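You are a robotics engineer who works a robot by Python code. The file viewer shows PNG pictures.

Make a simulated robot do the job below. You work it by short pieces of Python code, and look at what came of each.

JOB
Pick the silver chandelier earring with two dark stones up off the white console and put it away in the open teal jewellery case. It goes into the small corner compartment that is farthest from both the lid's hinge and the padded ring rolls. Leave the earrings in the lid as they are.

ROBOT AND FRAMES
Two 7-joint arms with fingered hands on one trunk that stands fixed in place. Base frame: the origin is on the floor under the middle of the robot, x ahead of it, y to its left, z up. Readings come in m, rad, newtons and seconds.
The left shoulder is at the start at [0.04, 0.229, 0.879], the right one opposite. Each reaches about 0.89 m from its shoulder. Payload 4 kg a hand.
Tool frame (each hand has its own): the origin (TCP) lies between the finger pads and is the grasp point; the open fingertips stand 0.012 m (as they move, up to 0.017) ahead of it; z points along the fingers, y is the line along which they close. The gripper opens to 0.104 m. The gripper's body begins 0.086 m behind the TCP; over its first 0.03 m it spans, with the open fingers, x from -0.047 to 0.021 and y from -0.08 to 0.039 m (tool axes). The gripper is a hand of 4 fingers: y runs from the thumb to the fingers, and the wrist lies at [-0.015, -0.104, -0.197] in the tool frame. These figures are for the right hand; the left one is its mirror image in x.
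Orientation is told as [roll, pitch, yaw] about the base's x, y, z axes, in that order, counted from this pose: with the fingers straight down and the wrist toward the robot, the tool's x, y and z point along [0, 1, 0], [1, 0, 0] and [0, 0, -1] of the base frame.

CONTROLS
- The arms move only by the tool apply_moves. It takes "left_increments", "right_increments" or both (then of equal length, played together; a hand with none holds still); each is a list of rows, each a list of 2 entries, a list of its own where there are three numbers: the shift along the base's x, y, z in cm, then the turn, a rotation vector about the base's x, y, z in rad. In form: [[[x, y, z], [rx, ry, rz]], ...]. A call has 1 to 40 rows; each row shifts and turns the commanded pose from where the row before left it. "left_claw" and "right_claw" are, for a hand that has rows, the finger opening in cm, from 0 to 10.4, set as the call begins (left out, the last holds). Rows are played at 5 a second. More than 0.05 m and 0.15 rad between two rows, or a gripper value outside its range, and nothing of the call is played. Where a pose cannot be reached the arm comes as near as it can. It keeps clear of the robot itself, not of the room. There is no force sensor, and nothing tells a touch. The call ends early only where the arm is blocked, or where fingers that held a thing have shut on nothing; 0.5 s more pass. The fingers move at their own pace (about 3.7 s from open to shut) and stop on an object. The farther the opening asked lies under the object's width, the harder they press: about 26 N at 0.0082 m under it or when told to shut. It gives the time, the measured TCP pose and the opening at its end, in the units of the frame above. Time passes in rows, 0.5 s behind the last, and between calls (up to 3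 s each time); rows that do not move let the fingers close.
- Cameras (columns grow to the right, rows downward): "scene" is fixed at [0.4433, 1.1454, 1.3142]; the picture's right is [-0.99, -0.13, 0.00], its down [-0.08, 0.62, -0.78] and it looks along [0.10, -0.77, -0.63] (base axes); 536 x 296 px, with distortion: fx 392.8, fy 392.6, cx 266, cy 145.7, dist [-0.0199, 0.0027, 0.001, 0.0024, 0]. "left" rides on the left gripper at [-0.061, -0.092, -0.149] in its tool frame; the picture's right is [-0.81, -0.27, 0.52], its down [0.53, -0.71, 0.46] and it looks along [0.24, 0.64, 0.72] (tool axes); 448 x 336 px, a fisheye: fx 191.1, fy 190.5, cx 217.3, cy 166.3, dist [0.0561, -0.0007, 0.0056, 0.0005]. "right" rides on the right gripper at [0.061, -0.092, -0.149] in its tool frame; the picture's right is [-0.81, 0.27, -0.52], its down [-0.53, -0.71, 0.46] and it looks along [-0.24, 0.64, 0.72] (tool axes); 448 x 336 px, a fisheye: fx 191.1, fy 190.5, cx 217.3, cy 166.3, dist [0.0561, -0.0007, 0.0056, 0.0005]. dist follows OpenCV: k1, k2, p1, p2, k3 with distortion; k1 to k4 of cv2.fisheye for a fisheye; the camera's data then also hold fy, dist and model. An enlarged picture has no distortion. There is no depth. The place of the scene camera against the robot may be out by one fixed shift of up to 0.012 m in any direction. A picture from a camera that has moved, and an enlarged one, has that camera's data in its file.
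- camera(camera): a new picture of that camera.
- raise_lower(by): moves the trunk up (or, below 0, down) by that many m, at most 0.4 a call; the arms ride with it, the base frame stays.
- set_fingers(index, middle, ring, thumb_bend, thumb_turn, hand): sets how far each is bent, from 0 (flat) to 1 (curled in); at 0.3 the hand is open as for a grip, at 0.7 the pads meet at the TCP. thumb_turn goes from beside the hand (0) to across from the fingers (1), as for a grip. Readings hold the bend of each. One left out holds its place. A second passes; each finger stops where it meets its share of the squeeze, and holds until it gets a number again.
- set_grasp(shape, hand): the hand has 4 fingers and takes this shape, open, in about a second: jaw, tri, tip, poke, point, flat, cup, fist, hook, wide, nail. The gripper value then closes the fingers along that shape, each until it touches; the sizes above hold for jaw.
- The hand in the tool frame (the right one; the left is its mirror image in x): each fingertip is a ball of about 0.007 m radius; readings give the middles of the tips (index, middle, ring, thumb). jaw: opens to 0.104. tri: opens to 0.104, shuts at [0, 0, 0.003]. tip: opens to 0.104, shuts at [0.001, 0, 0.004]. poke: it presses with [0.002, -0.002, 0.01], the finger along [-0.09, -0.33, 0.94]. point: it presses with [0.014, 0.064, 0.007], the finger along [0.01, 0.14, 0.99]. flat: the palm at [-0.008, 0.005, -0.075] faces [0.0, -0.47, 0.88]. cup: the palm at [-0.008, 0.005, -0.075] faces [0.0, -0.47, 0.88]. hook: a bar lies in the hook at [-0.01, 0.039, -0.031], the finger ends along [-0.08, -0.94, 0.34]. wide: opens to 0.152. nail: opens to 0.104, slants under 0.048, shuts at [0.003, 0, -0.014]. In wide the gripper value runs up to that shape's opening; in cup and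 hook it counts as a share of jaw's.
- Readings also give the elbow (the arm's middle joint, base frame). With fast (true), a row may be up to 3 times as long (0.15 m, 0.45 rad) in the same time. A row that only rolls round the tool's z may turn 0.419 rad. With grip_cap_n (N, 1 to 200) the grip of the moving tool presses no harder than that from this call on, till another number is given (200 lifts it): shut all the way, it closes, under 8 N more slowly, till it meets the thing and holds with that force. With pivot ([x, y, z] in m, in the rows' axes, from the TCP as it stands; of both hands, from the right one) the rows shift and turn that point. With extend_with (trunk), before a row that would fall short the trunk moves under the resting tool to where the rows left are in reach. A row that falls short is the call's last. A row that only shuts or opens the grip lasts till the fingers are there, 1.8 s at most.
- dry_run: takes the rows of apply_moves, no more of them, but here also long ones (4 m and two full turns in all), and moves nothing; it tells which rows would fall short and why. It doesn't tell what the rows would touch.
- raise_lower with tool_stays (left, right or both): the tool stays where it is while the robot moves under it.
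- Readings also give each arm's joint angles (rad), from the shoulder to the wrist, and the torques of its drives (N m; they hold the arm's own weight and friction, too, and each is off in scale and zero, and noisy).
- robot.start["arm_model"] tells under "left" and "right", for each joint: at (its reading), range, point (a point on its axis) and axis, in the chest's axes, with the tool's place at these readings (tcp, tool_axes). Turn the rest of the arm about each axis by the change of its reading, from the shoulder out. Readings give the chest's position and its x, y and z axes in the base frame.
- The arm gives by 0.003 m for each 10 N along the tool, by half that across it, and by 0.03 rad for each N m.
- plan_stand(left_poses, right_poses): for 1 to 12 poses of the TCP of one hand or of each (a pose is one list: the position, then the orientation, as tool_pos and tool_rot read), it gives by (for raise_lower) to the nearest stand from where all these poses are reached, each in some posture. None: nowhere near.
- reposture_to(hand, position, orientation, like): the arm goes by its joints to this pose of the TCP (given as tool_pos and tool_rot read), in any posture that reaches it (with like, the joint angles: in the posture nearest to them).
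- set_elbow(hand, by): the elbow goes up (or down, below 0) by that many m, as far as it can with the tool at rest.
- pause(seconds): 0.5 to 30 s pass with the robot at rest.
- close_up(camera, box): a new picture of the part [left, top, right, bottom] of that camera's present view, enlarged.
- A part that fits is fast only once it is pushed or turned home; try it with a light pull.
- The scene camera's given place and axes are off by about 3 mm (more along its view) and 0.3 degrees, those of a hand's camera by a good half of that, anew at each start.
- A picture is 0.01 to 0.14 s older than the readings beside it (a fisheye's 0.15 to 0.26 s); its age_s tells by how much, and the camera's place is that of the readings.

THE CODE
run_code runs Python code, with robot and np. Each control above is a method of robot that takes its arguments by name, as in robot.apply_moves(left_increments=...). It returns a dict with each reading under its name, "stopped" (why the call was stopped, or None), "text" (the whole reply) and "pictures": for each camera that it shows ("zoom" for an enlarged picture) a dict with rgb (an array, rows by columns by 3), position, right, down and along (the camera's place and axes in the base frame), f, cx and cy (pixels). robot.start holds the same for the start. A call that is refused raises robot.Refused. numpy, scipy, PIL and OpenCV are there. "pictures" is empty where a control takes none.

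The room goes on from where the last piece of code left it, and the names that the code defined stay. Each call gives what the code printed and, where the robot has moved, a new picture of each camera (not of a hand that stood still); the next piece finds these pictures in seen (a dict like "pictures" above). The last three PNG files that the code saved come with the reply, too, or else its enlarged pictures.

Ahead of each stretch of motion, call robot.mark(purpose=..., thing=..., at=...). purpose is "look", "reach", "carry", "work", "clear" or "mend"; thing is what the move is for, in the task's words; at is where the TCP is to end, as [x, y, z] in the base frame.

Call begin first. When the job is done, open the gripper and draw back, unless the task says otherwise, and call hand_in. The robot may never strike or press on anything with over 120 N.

Request:
begin()

```text
The code runs in /workdir/runs/start0.
time_s: 0.0
left_tool_pos: [0.3472, 0.5188, 0.6795]
left_tool_rot: [0.003, 0.003, 0.0]
left_opening: 0.1035
left_shape: jaw
left_bend: [0.3, 0.3, 0.3, 0.3, 0.97]
left_fingertips: [[-0.0055, 0.058, 0.0025], [0.0112, 0.0589, 0.0049], [0.0287, 0.0607, 0.0006], [-0.0005, -0.0591, 0.0024]]
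left_joint angles: [-0.309, 0.85, 0.934, 2.176, 1.166, -1.665, -0.009]
left_joint torques: [3.92, 14.03, 6.51, 2.31, 0.25, 0.82, -0.04]
left_elbow: [-0.0024, 0.5023, 0.6753]
right_tool_pos: [0.5733, 0.0535, 0.7414]
right_tool_rot: [0.001, 0.0, -0.001]
right_opening: 0.1037
right_shape: jaw
right_bend: [0.3, 0.3, 0.3, 0.3, 0.97]
right_fingertips: [[0.006, 0.058, 0.0027], [-0.0109, 0.0588, 0.004], [-0.0281, 0.0588, 0.0002], [0.0001, -0.0597, 0.0023]]
right_joint angles: [1.534, 0.18, -1.332, 1.62, -2.253, 1.67, -1.822]
right_joint torques: [21.47, -1.03, 9.01, 1.25, -0.49, -0.15, 0.06]
right_elbow: [0.3847, -0.2617, 0.8729]
trunk travel left (down, up): [-0.085, 0.422]
chest position: [0.0114, -0.0002, 0.8794]
chest axes: [[0.9999, -0.0002, -0.0134], [0.0002, 1.0, 0.0], [0.0134, 0.0, 0.9999]]
at 0 s; pictures: scene, right, left
```

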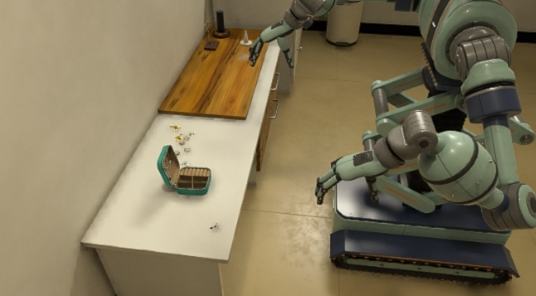

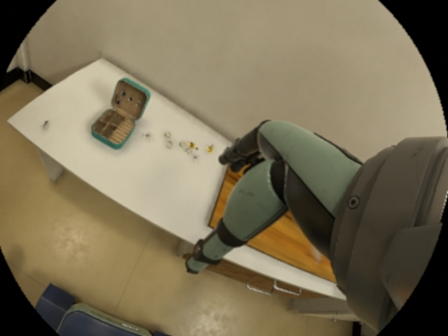

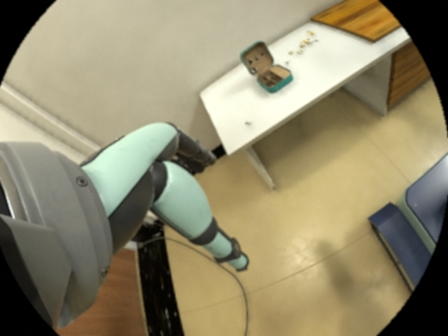

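```python
import numpy as np, cv2
from PIL import Image
print(robot.start.keys())
print({k:(v if k!='rgb' else v.shape) for k,v in robot.start['pictures']['scene'].items()})
print({k:(v if k!='rgb' else v.shape) for k,v in robot.start['pictures']['left'].items()})
print({k:(v if k!='rgb' else v.shape) for k,v in robot.start['pictures']['right'].items()})
z1=robot.close_up(camera='scene',box=[145,115,235,205])
z2=robot.close_up(camera='scene',box=[194,212,234,242])
z3=robot.close_up(camera='scene',box=[160,118,205,170])
print(z1['text'])
for i,z in enumerate([z1,z2,z3]):
    p=z['pictures']['zoom']; print({k:(v if k!='rgb' else v.shape) for k,v in p.items()})
    Image.fromarray(p['rgb']).save(f'z{i}.png')
```

```text
dict_keys(['stopped', 'text', 'time_s', 'left_tool_pos', 'left_tool_rot', 'left_opening', 'left_shape', 'left_bend', 'left_fingertips', 'left_joint angles', 'left_joint torques', 'left_elbow', 'right_tool_pos', 'right_tool_rot', 'right_opening', 'right_shape', 'right_bend', 'right_fingertips', 'right_joint angles', 'right_joint torques', 'right_elbow', 'trunk travel left (down, up)', 'chest position', 'chest axes', 'pictures', 'arm_model'])
{'position': array([0.4433, 1.1454, 1.3142]), 'right': array([-0.9911, -0.1333,  0.    ]), 'down': array([-0.0839,  0.6238, -0.7771]), 'along': array([ 0.1036, -0.7701, -0.6294]), 'f': 392.8, 'cx': 266.0, 'cy': 145.7, 'fy': 392.6, 'dist': array([-0.0199,  0.0027,  0.001 ,  0.0024,  0.    ]), 'model': 'radial', 'age_s': 0.053, 'rgb': (296, 536, 3)}
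{'position': array([0.2551, 0.4582, 0.8301]), 'right': array([-0.2758, -0.8093, -0.5186]), 'down': array([-0.7144,  0.5336, -0.4526]), 'along': array([ 0.6431,  0.2456, -0.7253]), 'f': 191.1, 'cx': 217.3, 'cy': 166.3, 'fy': 190.5, 'dist': array([ 0.0561, -0.0007,  0.0056,  0.0005]), 'model': 'fisheye', 'age_s': 0.19, 'rgb': (336, 448, 3)}
{'position': array([0.482 , 0.1139, 0.8923]), 'right': array([ 0.2745, -0.81  ,  0.5182]), 'down': array([-0.7142, -0.5326, -0.4542]), 'along': array([ 0.6439, -0.2455, -0.7247]), 'f': 191.1, 'cx': 217.3, 'cy': 166.3, 'fy': 190.5, 'dist': array([ 0.0561, -0.0007,  0.0056,  0.0005]), 'model': 'fisheye', 'age_s': 0.241, 'rgb': (336, 448, 3)}
3.25 times; it has an f, cx and cy of its own
{'position': array([0.4433, 1.1454, 1.3142]), 'right': array([-0.9911, -0.1333,  0.    ]), 'down': array([-0.0839,  0.6238, -0.7771]), 'along': array([ 0.1036, -0.7701, -0.6294]), 'f': 1275.8, 'cx': 515.6, 'cy': 100.1, 'age_s': 0.053, 'rgb': (294, 536, 3)}
{'position': array([0.4433, 1.1454, 1.3142]), 'right': array([-0.9911, -0.1333,  0.    ]), 'down': array([-0.0839,  0.6238, -0.7771]), 'along': array([ 0.1036, -0.7701, -0.6294]), 'f': 3820.4, 'cx': 775.3, 'cy': -645.4, 'age_s': 0.053, 'rgb': (294, 536, 3)}
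{'position': array([0.4433, 1.1454, 1.3142]), 'right': array([-0.9911, -0.1333,  0.    ]), 'down': array([-0.0839,  0.6238, -0.7771]), 'along': array([ 0.1036, -0.7701, -0.6294]), 'f': 2208.3, 'cx': 738.8, 'cy': 156.5, 'age_s': 0.053, 'rgb': (294, 536, 3)}
at 0 s; pictures: z0.png, z1.png, z2.png
```

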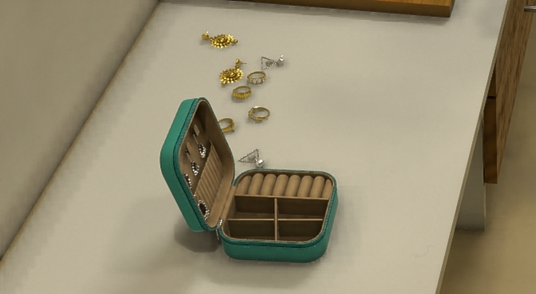

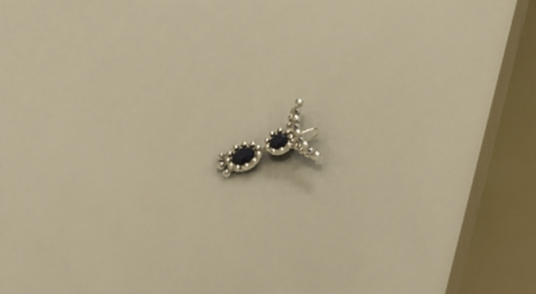

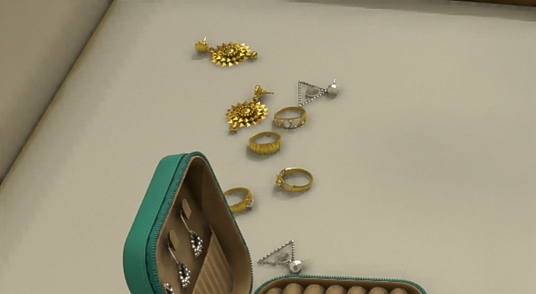

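```python
def zoom(cam,box,name=None,scale=2):
    p=robot.close_up(camera=cam,box=box)['pictures']['zoom']
    if name:
        im=Image.fromarray(p['rgb']); im=im.resize((im.width*scale,im.height*scale),Image.LANCZOS); im.save(name)
    return p
eS=zoom('scene',[202,218,226,236],'a.png')
eL=zoom('left',[236,114,260,132],'b.png')
eR=zoom('right',[34,115,58,133],'c.png')
for p in (eS,eL,eR): print({k:(v if k!='rgb' else v.shape) for k,v in p.items()})
```

```text
{'position': array([0.4433, 1.1454, 1.3142]), 'right': array([-0.9911, -0.1333,  0.    ]), 'down': array([-0.0839,  0.6238, -0.7771]), 'along': array([ 0.1036, -0.7701, -0.6294]), 'f': 6029.5, 'cx': 1068.1, 'cy': -1103.4, 'age_s': 0.053, 'rgb': (294, 536, 3)}
{'position': array([0.2551, 0.4582, 0.8301]), 'right': array([-0.2758, -0.8093, -0.5186]), 'down': array([-0.7144,  0.5336, -0.4526]), 'along': array([ 0.6431,  0.2456, -0.7253]), 'f': 1671.2, 'cx': -52.3, 'cy': 613.9, 'age_s': 0.19, 'rgb': (448, 448, 3)}
{'position': array([0.482 , 0.1139, 0.8923]), 'right': array([ 0.2745, -0.81  ,  0.5182]), 'down': array([-0.7142, -0.5326, -0.4542]), 'along': array([ 0.6439, -0.2455, -0.7247]), 'f': 1571.4, 'cx': 2094.1, 'cy': 690.1, 'age_s': 0.241, 'rgb': (448, 448, 3)}
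at 0 s; pictures: a.png, b.png, c.png
```

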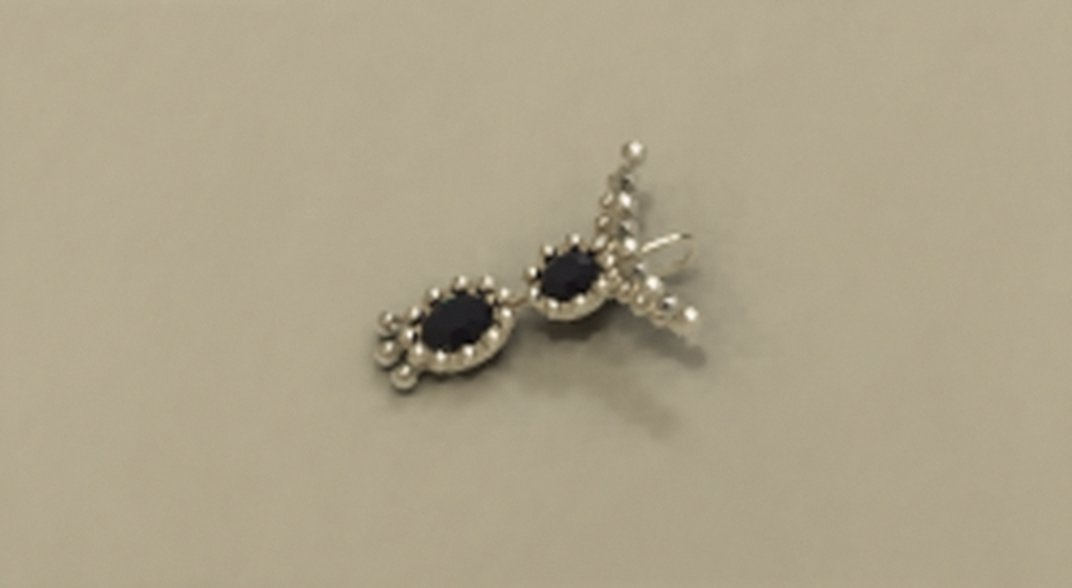

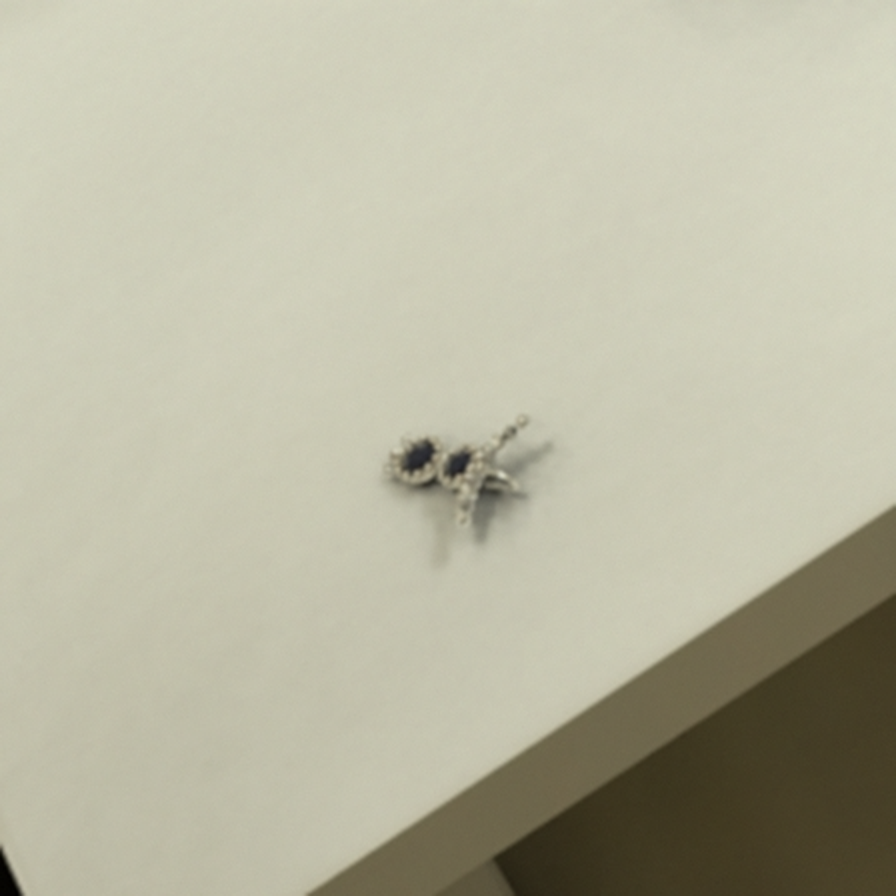

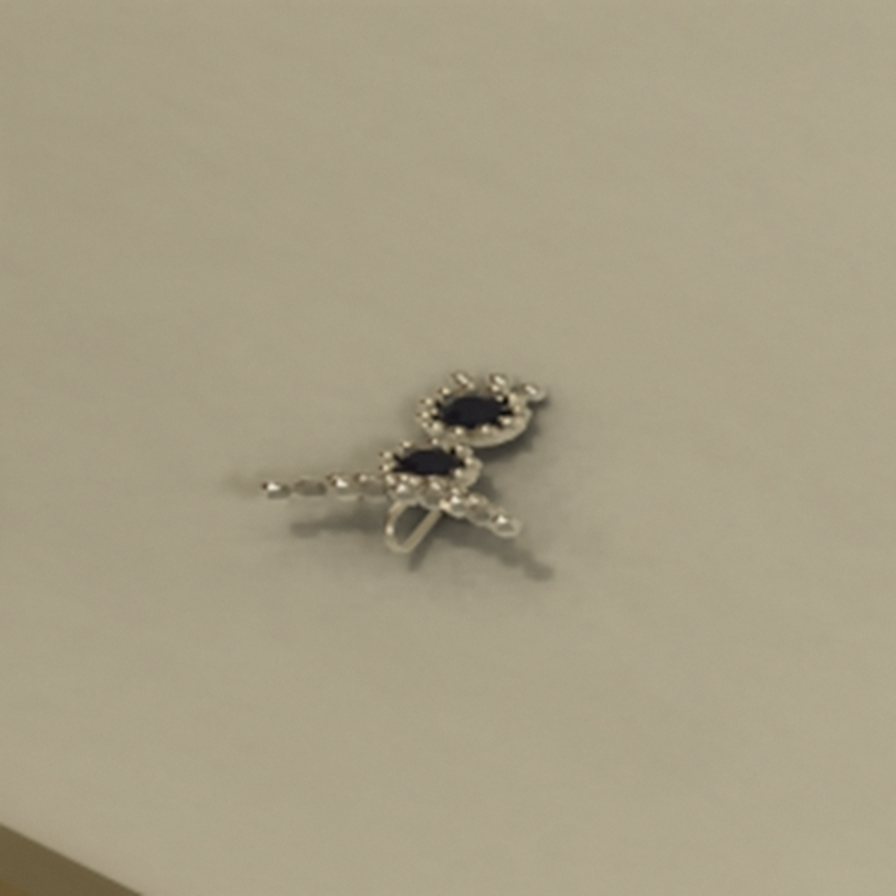

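```python
cS=zoom('scene',[152,142,216,200],'a.png')
cL=zoom('left',[236,36,298,98],'b.png')
cR=zoom('right',[84,74,156,154],'c.png')
for p in (cS,cL,cR): print({k:(v if k!='rgb' else v.shape) for k,v in p.items()})
```

```text
{'position': array([0.4433, 1.1454, 1.3142]), 'right': array([-0.9911, -0.1333,  0.    ]), 'down': array([-0.0839,  0.6238, -0.7771]), 'along': array([ 0.1036, -0.7701, -0.6294]), 'f': 1981.1, 'cx': 682.8, 'cy': 18.8, 'age_s': 0.053, 'rgb': (294, 536, 3)}
{'position': array([0.2551, 0.4582, 0.8301]), 'right': array([-0.2758, -0.8093, -0.5186]), 'down': array([-0.7144,  0.5336, -0.4526]), 'along': array([ 0.6431,  0.2456, -0.7253]), 'f': 966.4, 'cx': -74.6, 'cy': 808.1, 'age_s': 0.19, 'rgb': (448, 448, 3)}
{'position': array([0.482 , 0.1139, 0.8923]), 'right': array([ 0.2745, -0.81  ,  0.5182]), 'down': array([-0.7142, -0.5326, -0.4542]), 'along': array([ 0.6439, -0.2455, -0.7247]), 'f': 822.1, 'cx': 719.5, 'cy': 501.0, 'age_s': 0.241, 'rgb': (448, 448, 3)}
at 0 s; pictures: a.png, b.png, c.png
```

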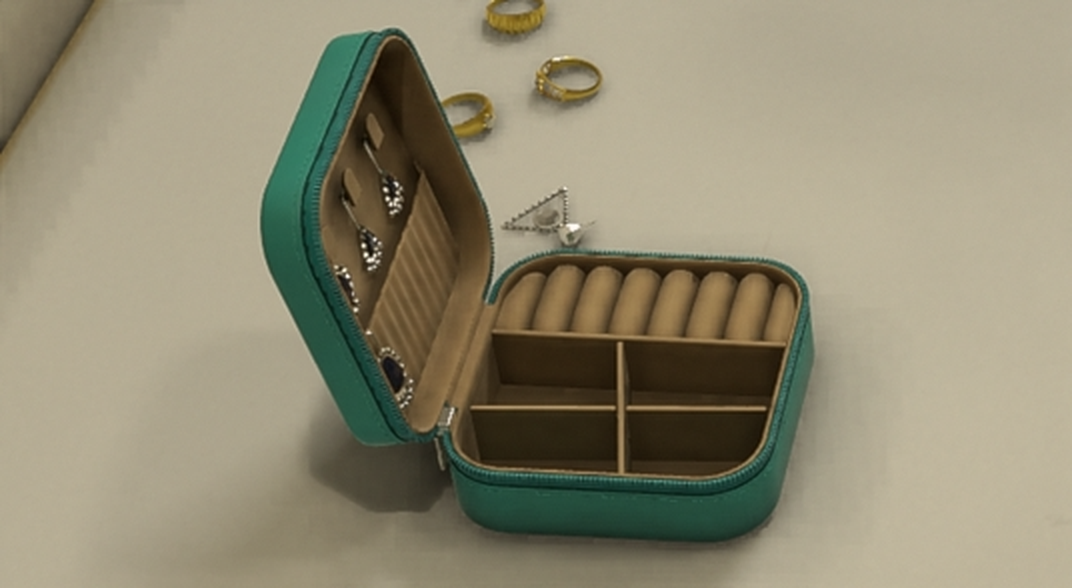

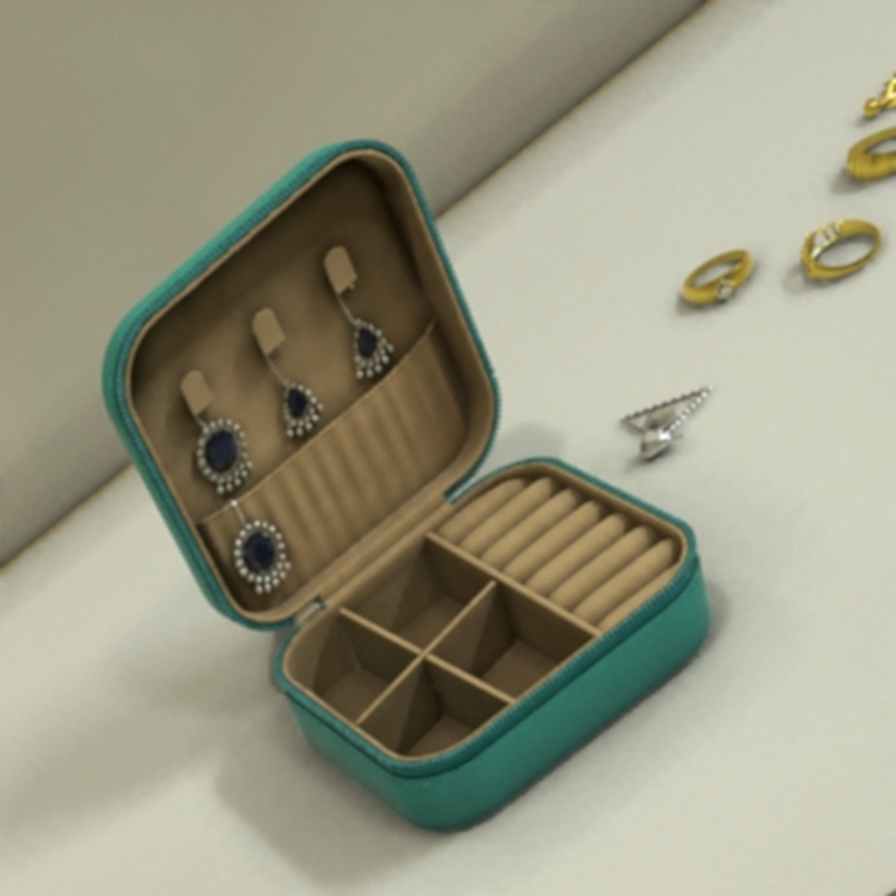

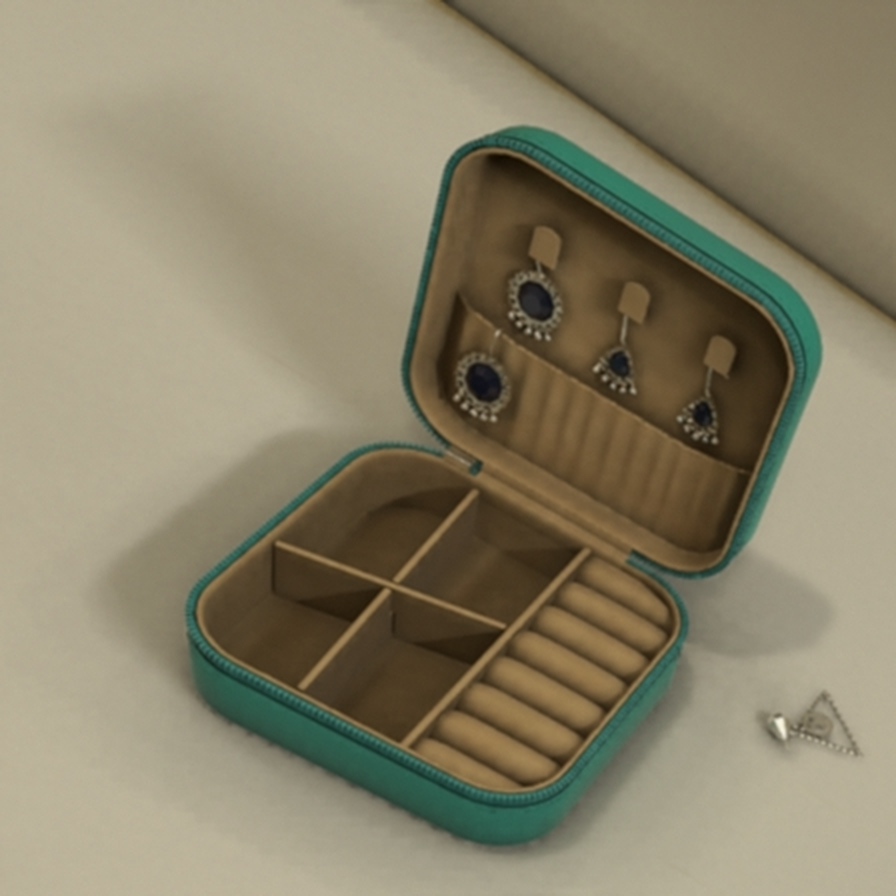

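```python
np.set_printoptions(precision=4,suppress=True)
def ray(p,U,V,s=2):
    u=(U+.5)/s-.5; v=(V+.5)/s-.5
    d=p['along']+p['right']*(u-p['cx'])/p['f']+p['down']*(v-p['cy'])/p['f']
    return np.array(p['position']),d/np.linalg.norm(d)
def tri(rs):
    A=np.zeros((3,3));b=np.zeros(3)
    for o,d in rs:
        M=np.eye(3)-np.outer(d,d);A+=M;b+=M@o
    x=np.linalg.solve(A,b)
    return x,[ (np.eye(3)-np.outer(d,d))@(x-o)*1000 for o,d in rs]
def onz(r,z):
    o,d=r; return o+d*(z-o[2])/d[2]
def proj(p,X,s=2):
    q=np.array(X)-p['position']; z=q@p['along']
    return np.array([(p['cx']+p['f']*(q@p['right'])/z+.5)*s-.5,(p['cy']+p['f']*(q@p['down'])/z+.5)*s-.5])
F={'stone_big':[(eS,458,321),(eL,417,456),(eR,473,411)],
'stone_small':[(eS,569,275),(eL,458,463),(eR,428,462)],
'armR(-y)':[(eS,632,152),(eL,523,421),(eR,274,488)],
'armL(+y)':[(eS,688,317),(eL,464,521),(eR,507,526)],
'bead_mid':[(eS,387,352),(eR,499,381)],
'hook':[(eS,690,250),(eL,520,490),(eR,397,548)],
'cross':[(cS,621,408),(cL,423,654),(cR,393,586)],
'div_front':[(cS,766,409),(cL,511,702),(cR,302,686)],
'div_hinge':[(cS,471,408),(cL,342,609),(cR,476,492)],
'div_left':[(cS,622,473),(cL,359,721),(cR,276,544)],
'div_roll':[(cS,620,343),(cL,494,583),(cR,505,627)],
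'roll_front':[(cS,785,344),(cL,599,634),(cR,406,746)],
'roll_hinge':[(cS,493,332),(cL,428,536),(cR,587,550)],
}
P={}
for k,v in F.items():
    rs=[ray(*a) for a in v]; x,e=tri(rs); P[k]=x
    print(k,x,[round(np.linalg.norm(q),1) for q in e], 'hands only',tri(rs[-2:])[0], np.linalg.norm(tri(rs[-2:])[1][0]).round(1))
print(robot.start['arm_model'])
```

```text
stone_big [0.692  0.4542 0.4296] [np.float64(1.8), np.float64(1.8), np.float64(1.6)] hands only [0.6926 0.4554 0.4275] 1.2
stone_small [0.6825 0.4493 0.4319] [np.float64(1.8), np.float64(1.8), np.float64(1.5)] hands only [0.6829 0.4505 0.4299] 1.1
armR(-y) [0.6708 0.4424 0.4436] [np.float64(7.2), np.float64(3.5), np.float64(6.7)] hands only [0.6617 0.4395 0.4505] 0.0
armL(+y) [0.6783 0.4481 0.4237] [np.float64(5.6), np.float64(7.3), np.float64(6.4)] hands only [0.6899 0.4543 0.4102] 2.0
bead_mid [0.698  0.4559 0.4279] [np.float64(1.5), np.float64(1.5)] hands only [0.698  0.4559 0.4279] 1.5
hook [0.6722 0.4435 0.4295] [np.float64(2.4), np.float64(2.0), np.float64(1.3)] hands only [0.6725 0.4448 0.4271] 0.7
cross [0.7883 0.305  0.4516] [np.float64(2.7), np.float64(2.6), np.float64(1.4)] hands only [0.7904 0.3061 0.448 ] 0.9
div_front [0.7442 0.2996 0.452 ] [np.float64(2.4), np.float64(2.8), np.float64(1.1)] hands only [0.7467 0.3007 0.448 ] 0.8
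div_hinge [0.8341 0.3107 0.4512] [np.float64(2.9), np.float64(2.1), np.float64(1.4)] hands only [0.8352 0.3117 0.4485] 0.6
div_left [0.7798 0.332  0.4519] [np.float64(2.5), np.float64(1.8), np.float64(1.4)] hands only [0.7804 0.3329 0.4497] 0.7
div_roll [0.7967 0.2768 0.4514] [np.float64(3.0), np.float64(2.8), np.float64(1.1)] hands only [0.7989 0.2778 0.4475] 0.6
roll_front [0.7451 0.2709 0.4522] [np.float64(2.7), np.float64(3.0), np.float64(1.5)] hands only [0.7474 0.2719 0.4482] 1.2
roll_hinge [0.8377 0.2776 0.4515] [np.float64(3.1), np.float64(2.8), np.float64(1.1)] hands only [0.84   0.2786 0.4477] 0.5
{'left': {'at': [-0.30962, 0.85032, 0.93445, 2.17695, 1.16518, -1.66435, -0.00855], 'range': [[-1.15192, 2.96706], [-0.40143, 2.56563], [-2.56563, 2.56563], [0.03491, 2.51327], [-2.86234, 2.86234], [-2.00713, 2.00713], [-3.00197, 3.00197]], 'point': [[0.0282, 0.1579, 0.0007], [0.0282, 0.2289, 0.0007], [0.0083, 0.3065, -0.0645], [-0.0155, 0.5039, -0.2044], [0.0655, 0.5327, -0.1433], [0.2204, 0.5344, 0.0052], [0.2546, 0.5345, -0.0379]], 'axis': [[0.0, -1.0, 0.0], [0.9564, 0.0, -0.292], [0.1926, -0.7515, 0.631], [0.6388, -0.3921, -0.662], [-0.7219, -0.0079, -0.6919], [0.0076, -1.0, 0.0035], [-0.6214, -0.002, 0.7835]], 'slides': [False, False, False, False, False, False, False], 'tcp': [0.3297, 0.5198, -0.1894], 'tool_axes': [[-0.0009, 1.0, 0.0018], [0.9997, 0.0009, 0.0248], [0.0248, 0.0018, -0.9997]]}, 'right': {'at': [1.53362, 0.18029, -1.33256, 1.61897, -2.25252, 1.67098, -1.82282], 'range': [[-1.15192, 2.96706], [-0.40143, 2.56563], [-2.56563, 2.56563], [0.03491, 2.51327], [-2.86234, 2.86234], [-2.00713, 2.00713], [-3.00197, 3.00197]], 'point': [[0.0282, -0.158, 0.0007], [0.0282, -0.2289, 0.0007], [0.1299, -0.2475, -0.0017], [0.3726, -0.2616, -0.0003], [0.4161, -0.1684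, 0.0228], [0.4444, 0.0383, 0.0728], [0.4787, 0.0383, 0.0297]], 'axis': [[0.0, -1.0, 0.0], [-0.0238, 0.0, -0.9997], [0.9835, -0.1792, -0.0234], [-0.0192, -0.2323, 0.9725], [0.1322, 0.9635, 0.2327], [-0.7575, 0.2497, -0.6032], [0.6229, -0.0003, -0.7823]], 'slides': [False, False, False, False, False, False, False], 'tcp': [0.5541, 0.0533, -0.1216], 'tool_axes': [[0.0004, 1.0, 0.0], [0.9996, -0.0004, 0.0267], [0.0267, -0.0001, -0.9996]]}}
at 0 s; pictures: none, as the robot has not moved
```

```python
F['armR(-y)']=[(eS,632,152),(eL,523,421),(eR,507,526)]
F['armL(+y)']=[(eS,688,317),(eL,464,521),(eR,274,488)]
for k in ['armR(-y)','armL(+y)']:
    rs=[ray(*a) for a in F[k]]; x,e=tri(rs); P[k]=x
    print(k,x,[round(np.linalg.norm(q),1) for q in e], 'hands only',tri(rs[-2:])[0])
def rect(p,xc,yc,z,half,n=600,grid=0.01):
    # up = +x, left = +y
    t=np.linspace(half,-half,n)
    X,Y=np.meshgrid(xc+t,yc+t,indexing='ij')
    Q=np.stack([X,Y,np.full_like(X,z)],-1)-p['position']
    d=Q@p['along']; u=p['cx']+p['f']*(Q@p['right'])/d; v=p['cy']+p['f']*(Q@p['down'])/d
    im=cv2.remap(p['rgb'],u.astype('f4'),v.astype('f4'),cv2.INTER_CUBIC).copy()
    ov=im.copy()
    for g in np.arange(np.ceil((xc-half)/grid),np.floor((xc+half)/grid)+1)*grid:
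        r=int(round((xc+half-g)/(2*half)*(n-1))); cv2.line(ov,(0,r),(n,r),(255,255,255),1); cv2.putText(im,f'{g:.3f}',(2,r-2),0,.35,(255,0,0)); cv2.putText(ov,f'{g:.3f}',(2,r-2),0,.35,(255,0,0))
    for g in np.arange(np.ceil((yc-half)/grid),np.floor((yc+half)/grid)+1)*grid:
        c=int(round((yc+half-g)/(2*half)*(n-1))); cv2.line(ov,(c,0),(c,n),(255,255,255),1); cv2.putText(im,f'{g:.3f}',(c+1,10),0,.35,(255,0,0)); cv2.putText(ov,f'{g:.3f}',(c+1,10),0,.35,(255,0,0))
    return cv2.addWeighted(im,.7,ov,.3,0)
Image.fromarray(np.hstack([rect(p,0.785,0.295,0.450,0.065) for p in (cS,cL,cR)])).save('a.png')
Image.fromarray(np.hstack([rect(p,0.685,0.45,0.430,0.03) for p in (eS,eL,eR)])).save('b.png')
```

```text
armR(-y) [0.6791 0.4367 0.4346] [np.float64(2.1), np.float64(2.0), np.float64(1.6)] hands only [0.6797 0.438  0.4322]
armL(+y) [0.67   0.4537 0.4328] [np.float64(2.2), np.float64(2.0), np.float64(1.2)] hands only [0.6706 0.4551 0.4303]
at 0 s; pictures: a.png, b.png
```

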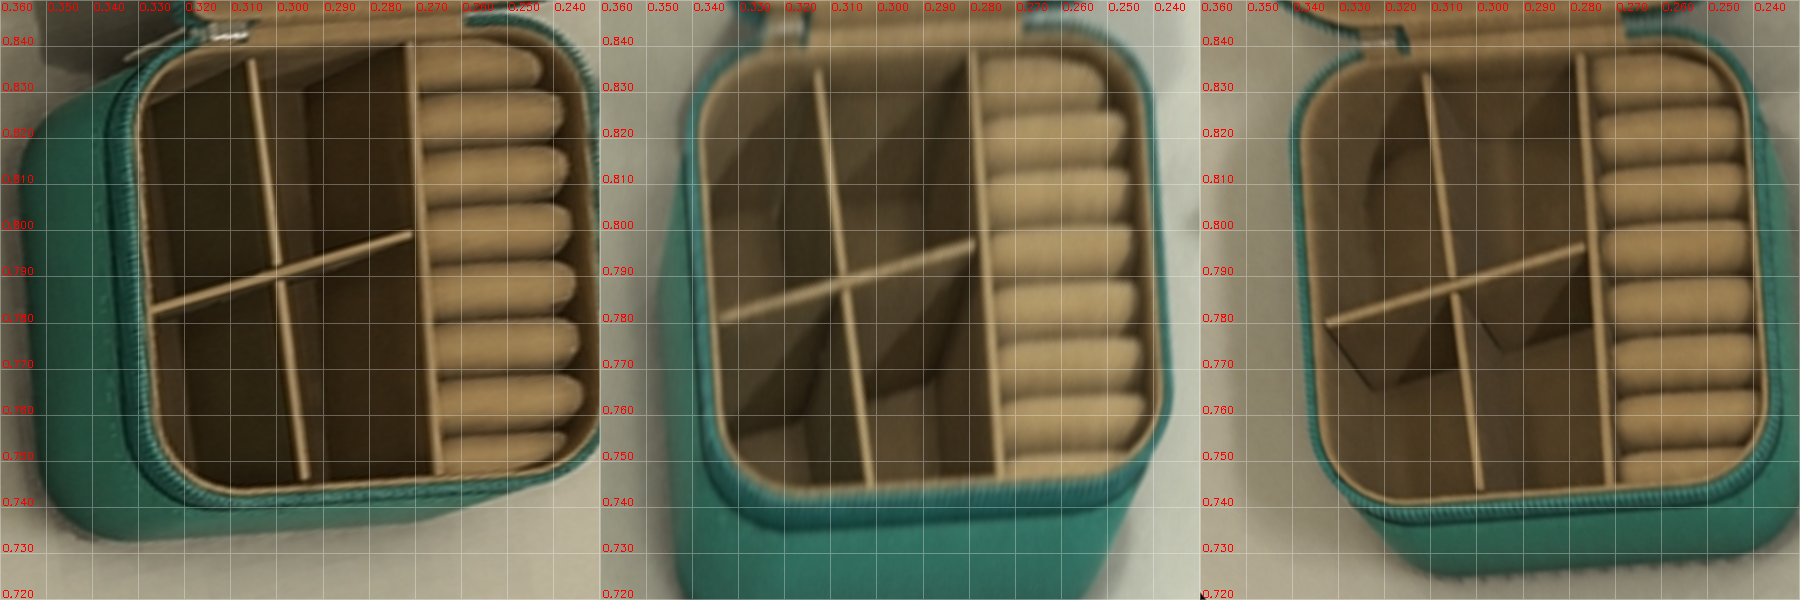

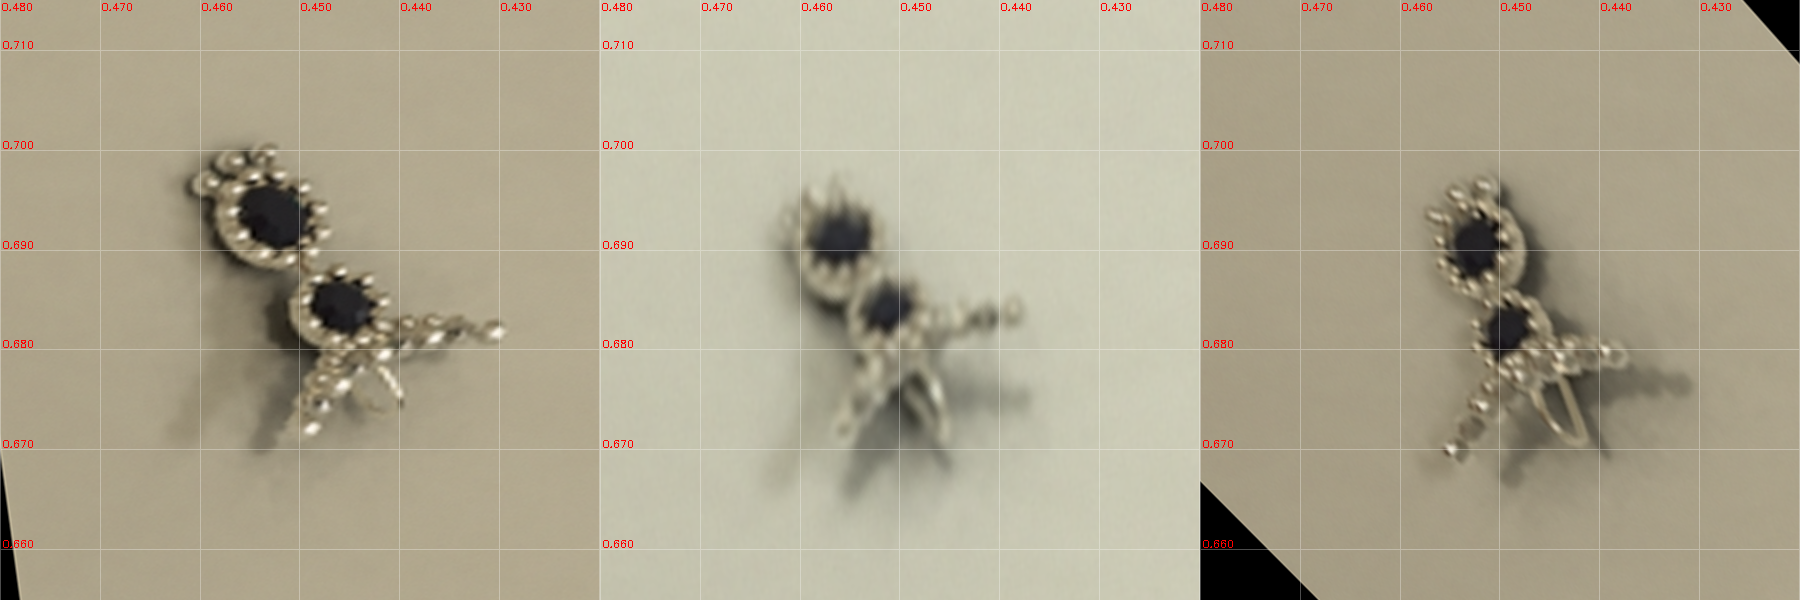

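```python
from scipy.spatial.transform import Rotation as Rot
R0=np.array([[0,1,0],[1,0,0],[0,0,-1.]]).T
def Rtool(rpy): return Rot.from_euler('xyz',rpy).as_matrix()@R0
r=robot.dry_run(left_increments=[[[34,-6.7,-19],[0,0,-1.1]],[[0,0,-7.5],[0,0,0]],[[0,0,7],[0,0,0]],[[7.7,-13.5,0],[0,0,-0.4]],[[0,0,-4.5],[0,0,0]]])
print(r['text'])
print(robot.plan_stand(left_poses=[[0.688,0.452,0.415,0,0,-1.1],[0.764,0.317,0.44,0,0,-1.5]])['text'])
tS=zoom('scene',[215,250,243,270],'a.png')
tL=zoom('left',[218,144,238,164],'b.png')
tR=zoom('right',[2,110,22,130],'c.png')
```

```text
left hand would fall short: row 1, 2, 3, 4, 5 (row 1: the arm is stretched; short by 0.054 m and 0.157 rad; no clear posture reaches the last pose from here; with extend_with the robot looks for a place from which the rows are in reach)
left fingertips at the last pose, as now bent (base frame): [[0.762, 0.26, 0.438], [0.779, 0.26, 0.437], [0.796, 0.26, 0.441], [0.759, 0.377, 0.439]]
by: None
at 0 s; pictures: scene, a.png, b.png, c.png
```

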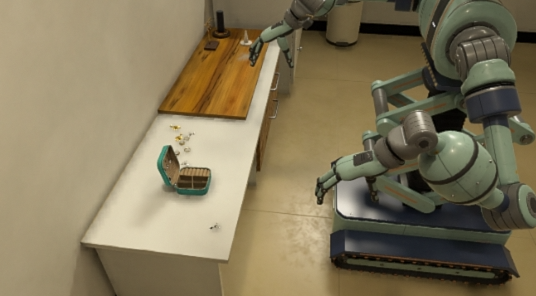

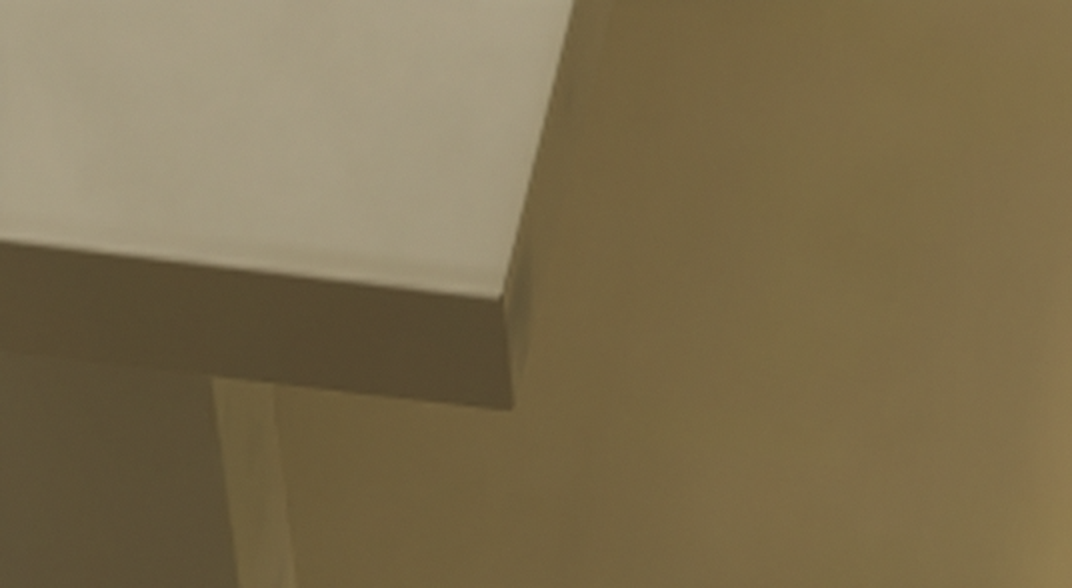

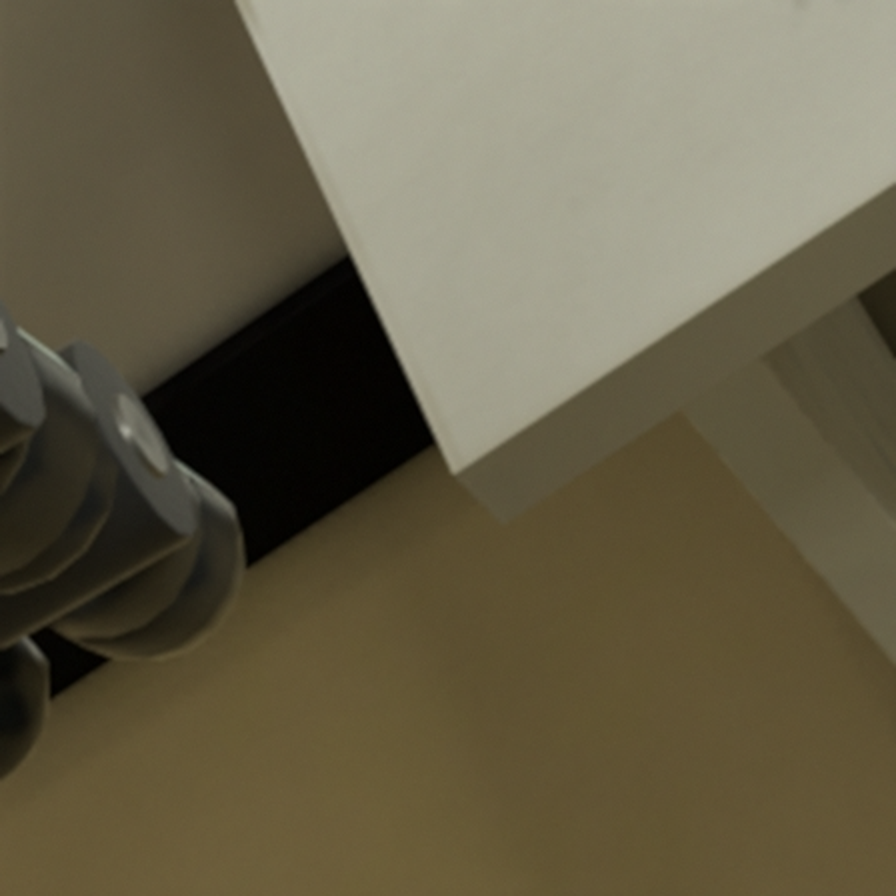

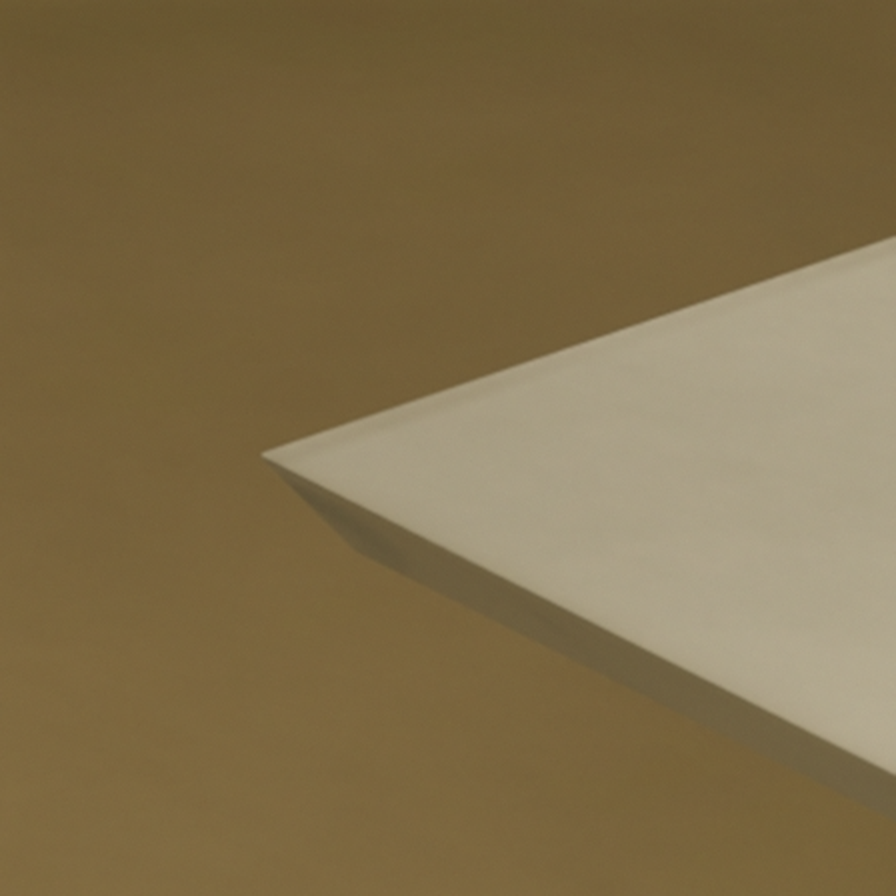

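```python
x,e=tri([ray(tS,501,296),ray(tL,456,472),ray(tR,263,455)]); print('corner',x,e, tri([ray(tL,456,472),ray(tR,263,455)]))
def Rpose(yaw,tilt,t2=0):
    # yaw about z (deg), tilt about the pinch axis (wrist toward tool -x), t2 about tool x
    return Rot.from_euler('z',yaw,degrees=True).as_matrix()@R0@Rot.from_euler('y',tilt,degrees=True).as_matrix()@Rot.from_euler('x',t2,degrees=True).as_matrix()
def rpy(R): return Rot.from_matrix(R@R0.T).as_euler('xyz')
print(Rpose(-90,20),rpy(Rpose(-90,20)))
for yaw in (-63,-55,-45,-35):
    print('pick',yaw,[(t,robot.plan_stand(left_poses=[[0.691,0.454,0.413,*rpy(Rpose(yaw,t))]])['by']) for t in (0,5,10,15,20,25,30)])
for yaw in (-85,-70,-55,-40,0):
    print('place',yaw,[(t,robot.plan_stand(left_poses=[[0.775,0.317,0.44,*rpy(Rpose(yaw,t))]])['by']) for t in (0,10,20,25,30,35,40,50,60)])
```

```text
corner [0.6247 0.5496 0.4261] [array([-1.0379,  0.473 , -0.531 ]), array([-0.1261, -1.0455, -0.355 ]), array([1.164 , 0.5726, 0.886 ])] (array([0.6244, 0.5502, 0.4254]), [array([-0.6797, -0.593 , -0.7584]), array([0.6797, 0.593 , 0.7584])])
[[ 0.9397  0.      0.342 ]
 [ 0.     -1.      0.    ]
 [ 0.342   0.     -0.9397]] [ 0.3491  0.     -1.5708]
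pick -63 [(0, None), (5, None), (10, None), (15, None), (20, None), (25, None), (30, None)]
pick -55 [(0, None), (5, None), (10, None), (15, None), (20, None), (25, None), (30, None)]
pick -45 [(0, None), (5, None), (10, None), (15, None), (20, None), (25, None), (30, None)]
pick -35 [(0, None), (5, None), (10, None), (15, None), (20, None), (25, None), (30, 0.0)]
place -85 [(0, None), (10, None), (20, None), (25, None), (30, None), (35, None), (40, None), (50, None), (60, None)]
place -70 [(0, None), (10, None), (20, None), (25, None), (30, None), (35, None), (40, None), (50, None), (60, None)]
place -55 [(0, None), (10, None), (20, None), (25, None), (30, None), (35, None), (40, None), (50, None), (60, None)]
place -40 [(0, None), (10, None), (20, None), (25, None), (30, None), (35, None), (40, None), (50, None), (60, None)]
place 0 [(0, None), (10, None), (20, None), (25, None), (30, None), (35, None), (40, None), (50, None), (60, None)]
at 0 s; pictures: scene
```

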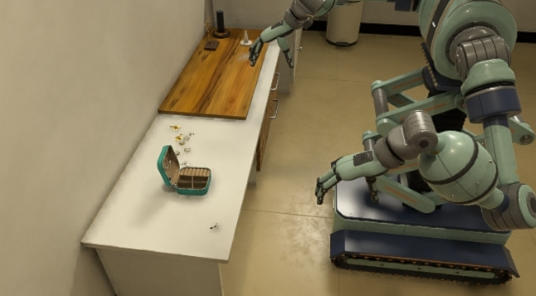

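```python
from scipy.optimize import least_squares
M=robot.start['arm_model']['left']
q0=np.array(M['at']); rng_=np.array(M['range']); pts=np.array(M['point']); axs=np.array(M['axis']); axs/=np.linalg.norm(axs,axis=1)[:,None]
C0=np.array(robot.start['chest position']); CA=np.array(robot.start['chest axes']).T
def fk(q,C=C0,A=CA,all=False):
    R=np.eye(3);t=np.zeros(3);J=[]
    for i in range(7):
        J.append(C+A@(R@pts[i]+t))
        Ri=Rot.from_rotvec(axs[i]*(q[i]-q0[i])).as_matrix()
        t=R@(pts[i]-Ri@pts[i])+t; R=R@Ri
    p=C+A@(R@np.array(M['tcp'])+t); Rt=A@R@np.array(M['tool_axes']).T
    return (p,Rt,np.array(J)) if all else (p,Rt)
print(fk(q0,all=True))
for e in (0.035,0.2,0.3,0.5,0.7,0.9):
    q=q0.copy();q[3]=e;J=fk(q,all=True)[2];print(e,np.linalg.norm(J[5]-J[1]))
sh=fk(q0,all=True)[2][1]
W=np.array([0.015,-0.104,-0.197])
p0=np.array(robot.start['left_tool_pos']);Rs=Rtool(robot.start['left_tool_rot'])
def dry(p,R):
    rv=Rot.from_matrix(R@Rs.T).as_rotvec()
    r=robot.dry_run(left_increments=[[list((np.array(p)-p0)*100),list(rv)]])
    return r['text'].split('\n')[0]
for p,yaw,t,t2 in [((0.691,0.454,0.413),-63,20,0),((0.691,0.454,0.413),-63,30,0),((0.691,0.454,0.413),-35,20,0),((0.691,0.454,0.413),-35,30,0),((0.691,0.454,0.413),20,0,0),((0.765,0.317,0.44),0,0,0),((0.765,0.317,0.44),-85,40,0)]:
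    R=Rpose(yaw,t,t2);w=np.array(p)+R@W
    print(p,yaw,t,t2,'dist',np.linalg.norm(w-sh).round(4),'lowered',np.linalg.norm(w-sh+[0,0,0.085]).round(4),dry(p,R))
```

```text
(array([0.3386, 0.5195, 0.6856]), array([[-0.0007,  0.9999,  0.0114],
       [ 1.    ,  0.0007,  0.0018],
       [ 0.0018,  0.0114, -0.9999]]), array([[ 0.0396,  0.1577,  0.8797],
       [ 0.0397,  0.2287,  0.8797],
       [ 0.0189,  0.3063,  0.8148],
       [-0.0067,  0.5037,  0.6752],
       [ 0.0751,  0.5325,  0.7352],
       [ 0.232 ,  0.5342,  0.8816],
       [ 0.2656,  0.5342,  0.8381]]))
0.035 0.6610263848158989
0.2 0.6628442667836079
0.3 0.6617552392065917
0.5 0.6546313391313358
0.7 0.6409795247362896
0.9 0.6209370384996529
(0.691, 0.454, 0.413) -63 20 0 dist 0.6875 lowered 0.6579 left hand would fall short: row 1 (row 1: the arm is stretched; short by 0.026 m and 0.07 rad; no clear posture reaches the last pose from here; with extend_with the robot looks for a place from which the rows are in reach)
(0.691, 0.454, 0.413) -63 30 0 dist 0.6633 lowered 0.631 every row is in reach
(0.691, 0.454, 0.413) -35 20 0 dist 0.6493 lowered 0.6179 every row is in reach
(0.691, 0.454, 0.413) -35 30 0 dist 0.63 lowered 0.5959 every row is in reach
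(0.691, 0.454, 0.413) 20 0 0 dist 0.6443 lowered 0.6136 every row is in reach
(0.765, 0.317, 0.44) 0 0 0 dist 0.675 lowered 0.6493 left hand would fall short: row 1 (row 1: the arm is stretched; short by 0.012 m and 0.0 rad; the last pose is in reach with the trunk moved by -0.05 m; with extend_with the robot looks for a place from which the rows are in reach)
(0.765, 0.317, 0.44) -85 40 0 dist 0.6877 lowered 0.6578 left hand would fall short: row 1 (row 1: the arm is stretched; short by 0.025 m and 0.07 rad; no clear posture reaches the last pose from here; with extend_with the robot looks for a place from which the rows are in reach)
at 0 s; pictures: scene
```

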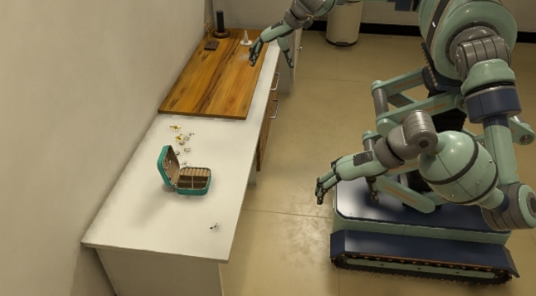

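```python
robot.mark(purpose="reach",thing="silver chandelier earring with two dark stones",at=[0.694,0.456,0.42])
r=robot.raise_lower(by=-0.08); print(r['text'])
r=robot.set_grasp(shape='nail',hand='left'); print(r['text'])
```

```text
time_s: 1.5
left_tool_pos: [0.3473, 0.5199, 0.6028]
left_tool_rot: [0.004, 0.004, 0.002]
left_opening: 0.1035
left_shape: jaw
left_bend: [0.3, 0.3, 0.3, 0.3, 0.97]
left_fingertips: [[-0.0055, 0.058, 0.0025], [0.0112, 0.0589, 0.0049], [0.0287, 0.0607, 0.0006], [-0.0005, -0.0591, 0.0024]]
left_joint angles: [-0.307, 0.853, 0.932, 2.175, 1.164, -1.665, -0.007]
left_joint torques: [3.34, 13.68, 6.05, 2.54, 0.2, 0.9, -0.08]
left_elbow: [-0.0082, 0.5044, 0.598]
right_tool_pos: [0.5739, 0.0524, 0.6638]
right_tool_rot: [0.001, 0.0, -0.001]
right_opening: 0.1037
right_shape: jaw
right_bend: [0.3, 0.3, 0.3, 0.3, 0.97]
right_fingertips: [[0.006, 0.058, 0.0027], [-0.0109, 0.0588, 0.004], [-0.0281, 0.0588, 0.0002], [0.0001, -0.0597, 0.0023]]
right_joint angles: [1.536, 0.182, -1.332, 1.614, -2.251, 1.669, -1.827]
right_joint torques: [20.4, -0.48, 8.1, 1.66, -0.54, -0.27, 0.07]
right_elbow: [0.3853, -0.2619, 0.7981]
trunk travel left (down, up): [-0.005, 0.502]
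chest position: [0.0103, -0.0001, 0.8005]
chest axes: [[0.9999, -0.0002, -0.0131], [0.0002, 1.0, 0.0], [0.0131, 0.0, 0.9999]]
time_s: 2.4
left_tool_pos: [0.3484, 0.5201, 0.6002]
left_tool_rot: [0.003, 0.004, 0.002]
left_opening: 0.0977
left_shape: nail
left_bend: [0.31, 0.9, 0.92, 0.3, 0.97]
left_fingertips: [[-0.0005, 0.0578, 0.0025], [0.0094, -0.0032, -0.0414], [0.0252, -0.0078, -0.051], [-0.0005, -0.0591, 0.0024]]
left_joint angles: [-0.309, 0.852, 0.932, 2.175, 1.164, -1.663, -0.007]
left_joint torques: [4.08, 13.67, 6.41, 2.14, 0.24, 0.8, -0.07]
left_elbow: [-0.0074, 0.5045, 0.5983]
right_tool_pos: [0.5741, 0.0508, 0.6643]
right_tool_rot: [0.001, 0.002, -0.001]
right_opening: 0.1037
right_shape: jaw
right_bend: [0.3, 0.3, 0.3, 0.3, 0.97]
right_fingertips: [[0.006, 0.058, 0.0027], [-0.0109, 0.0588, 0.004], [-0.0281, 0.0588, 0.0002], [0.0001, -0.0597, 0.0023]]
right_joint angles: [1.534, 0.182, -1.333, 1.616, -2.251, 1.669, -1.826]
right_joint torques: [20.8, -0.7, 8.76, 0.86, -0.45, -0.21, 0.0]
right_elbow: [0.385, -0.2632, 0.7939]
trunk travel left (down, up): [-0.005, 0.502]
chest position: [0.0105, -0.0001, 0.8005]
chest axes: [[0.9999, -0.0002, -0.0134], [0.0002, 1.0, 0.0], [0.0134, 0.0, 0.9999]]
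at 3 s; pictures: scene, right, left
```

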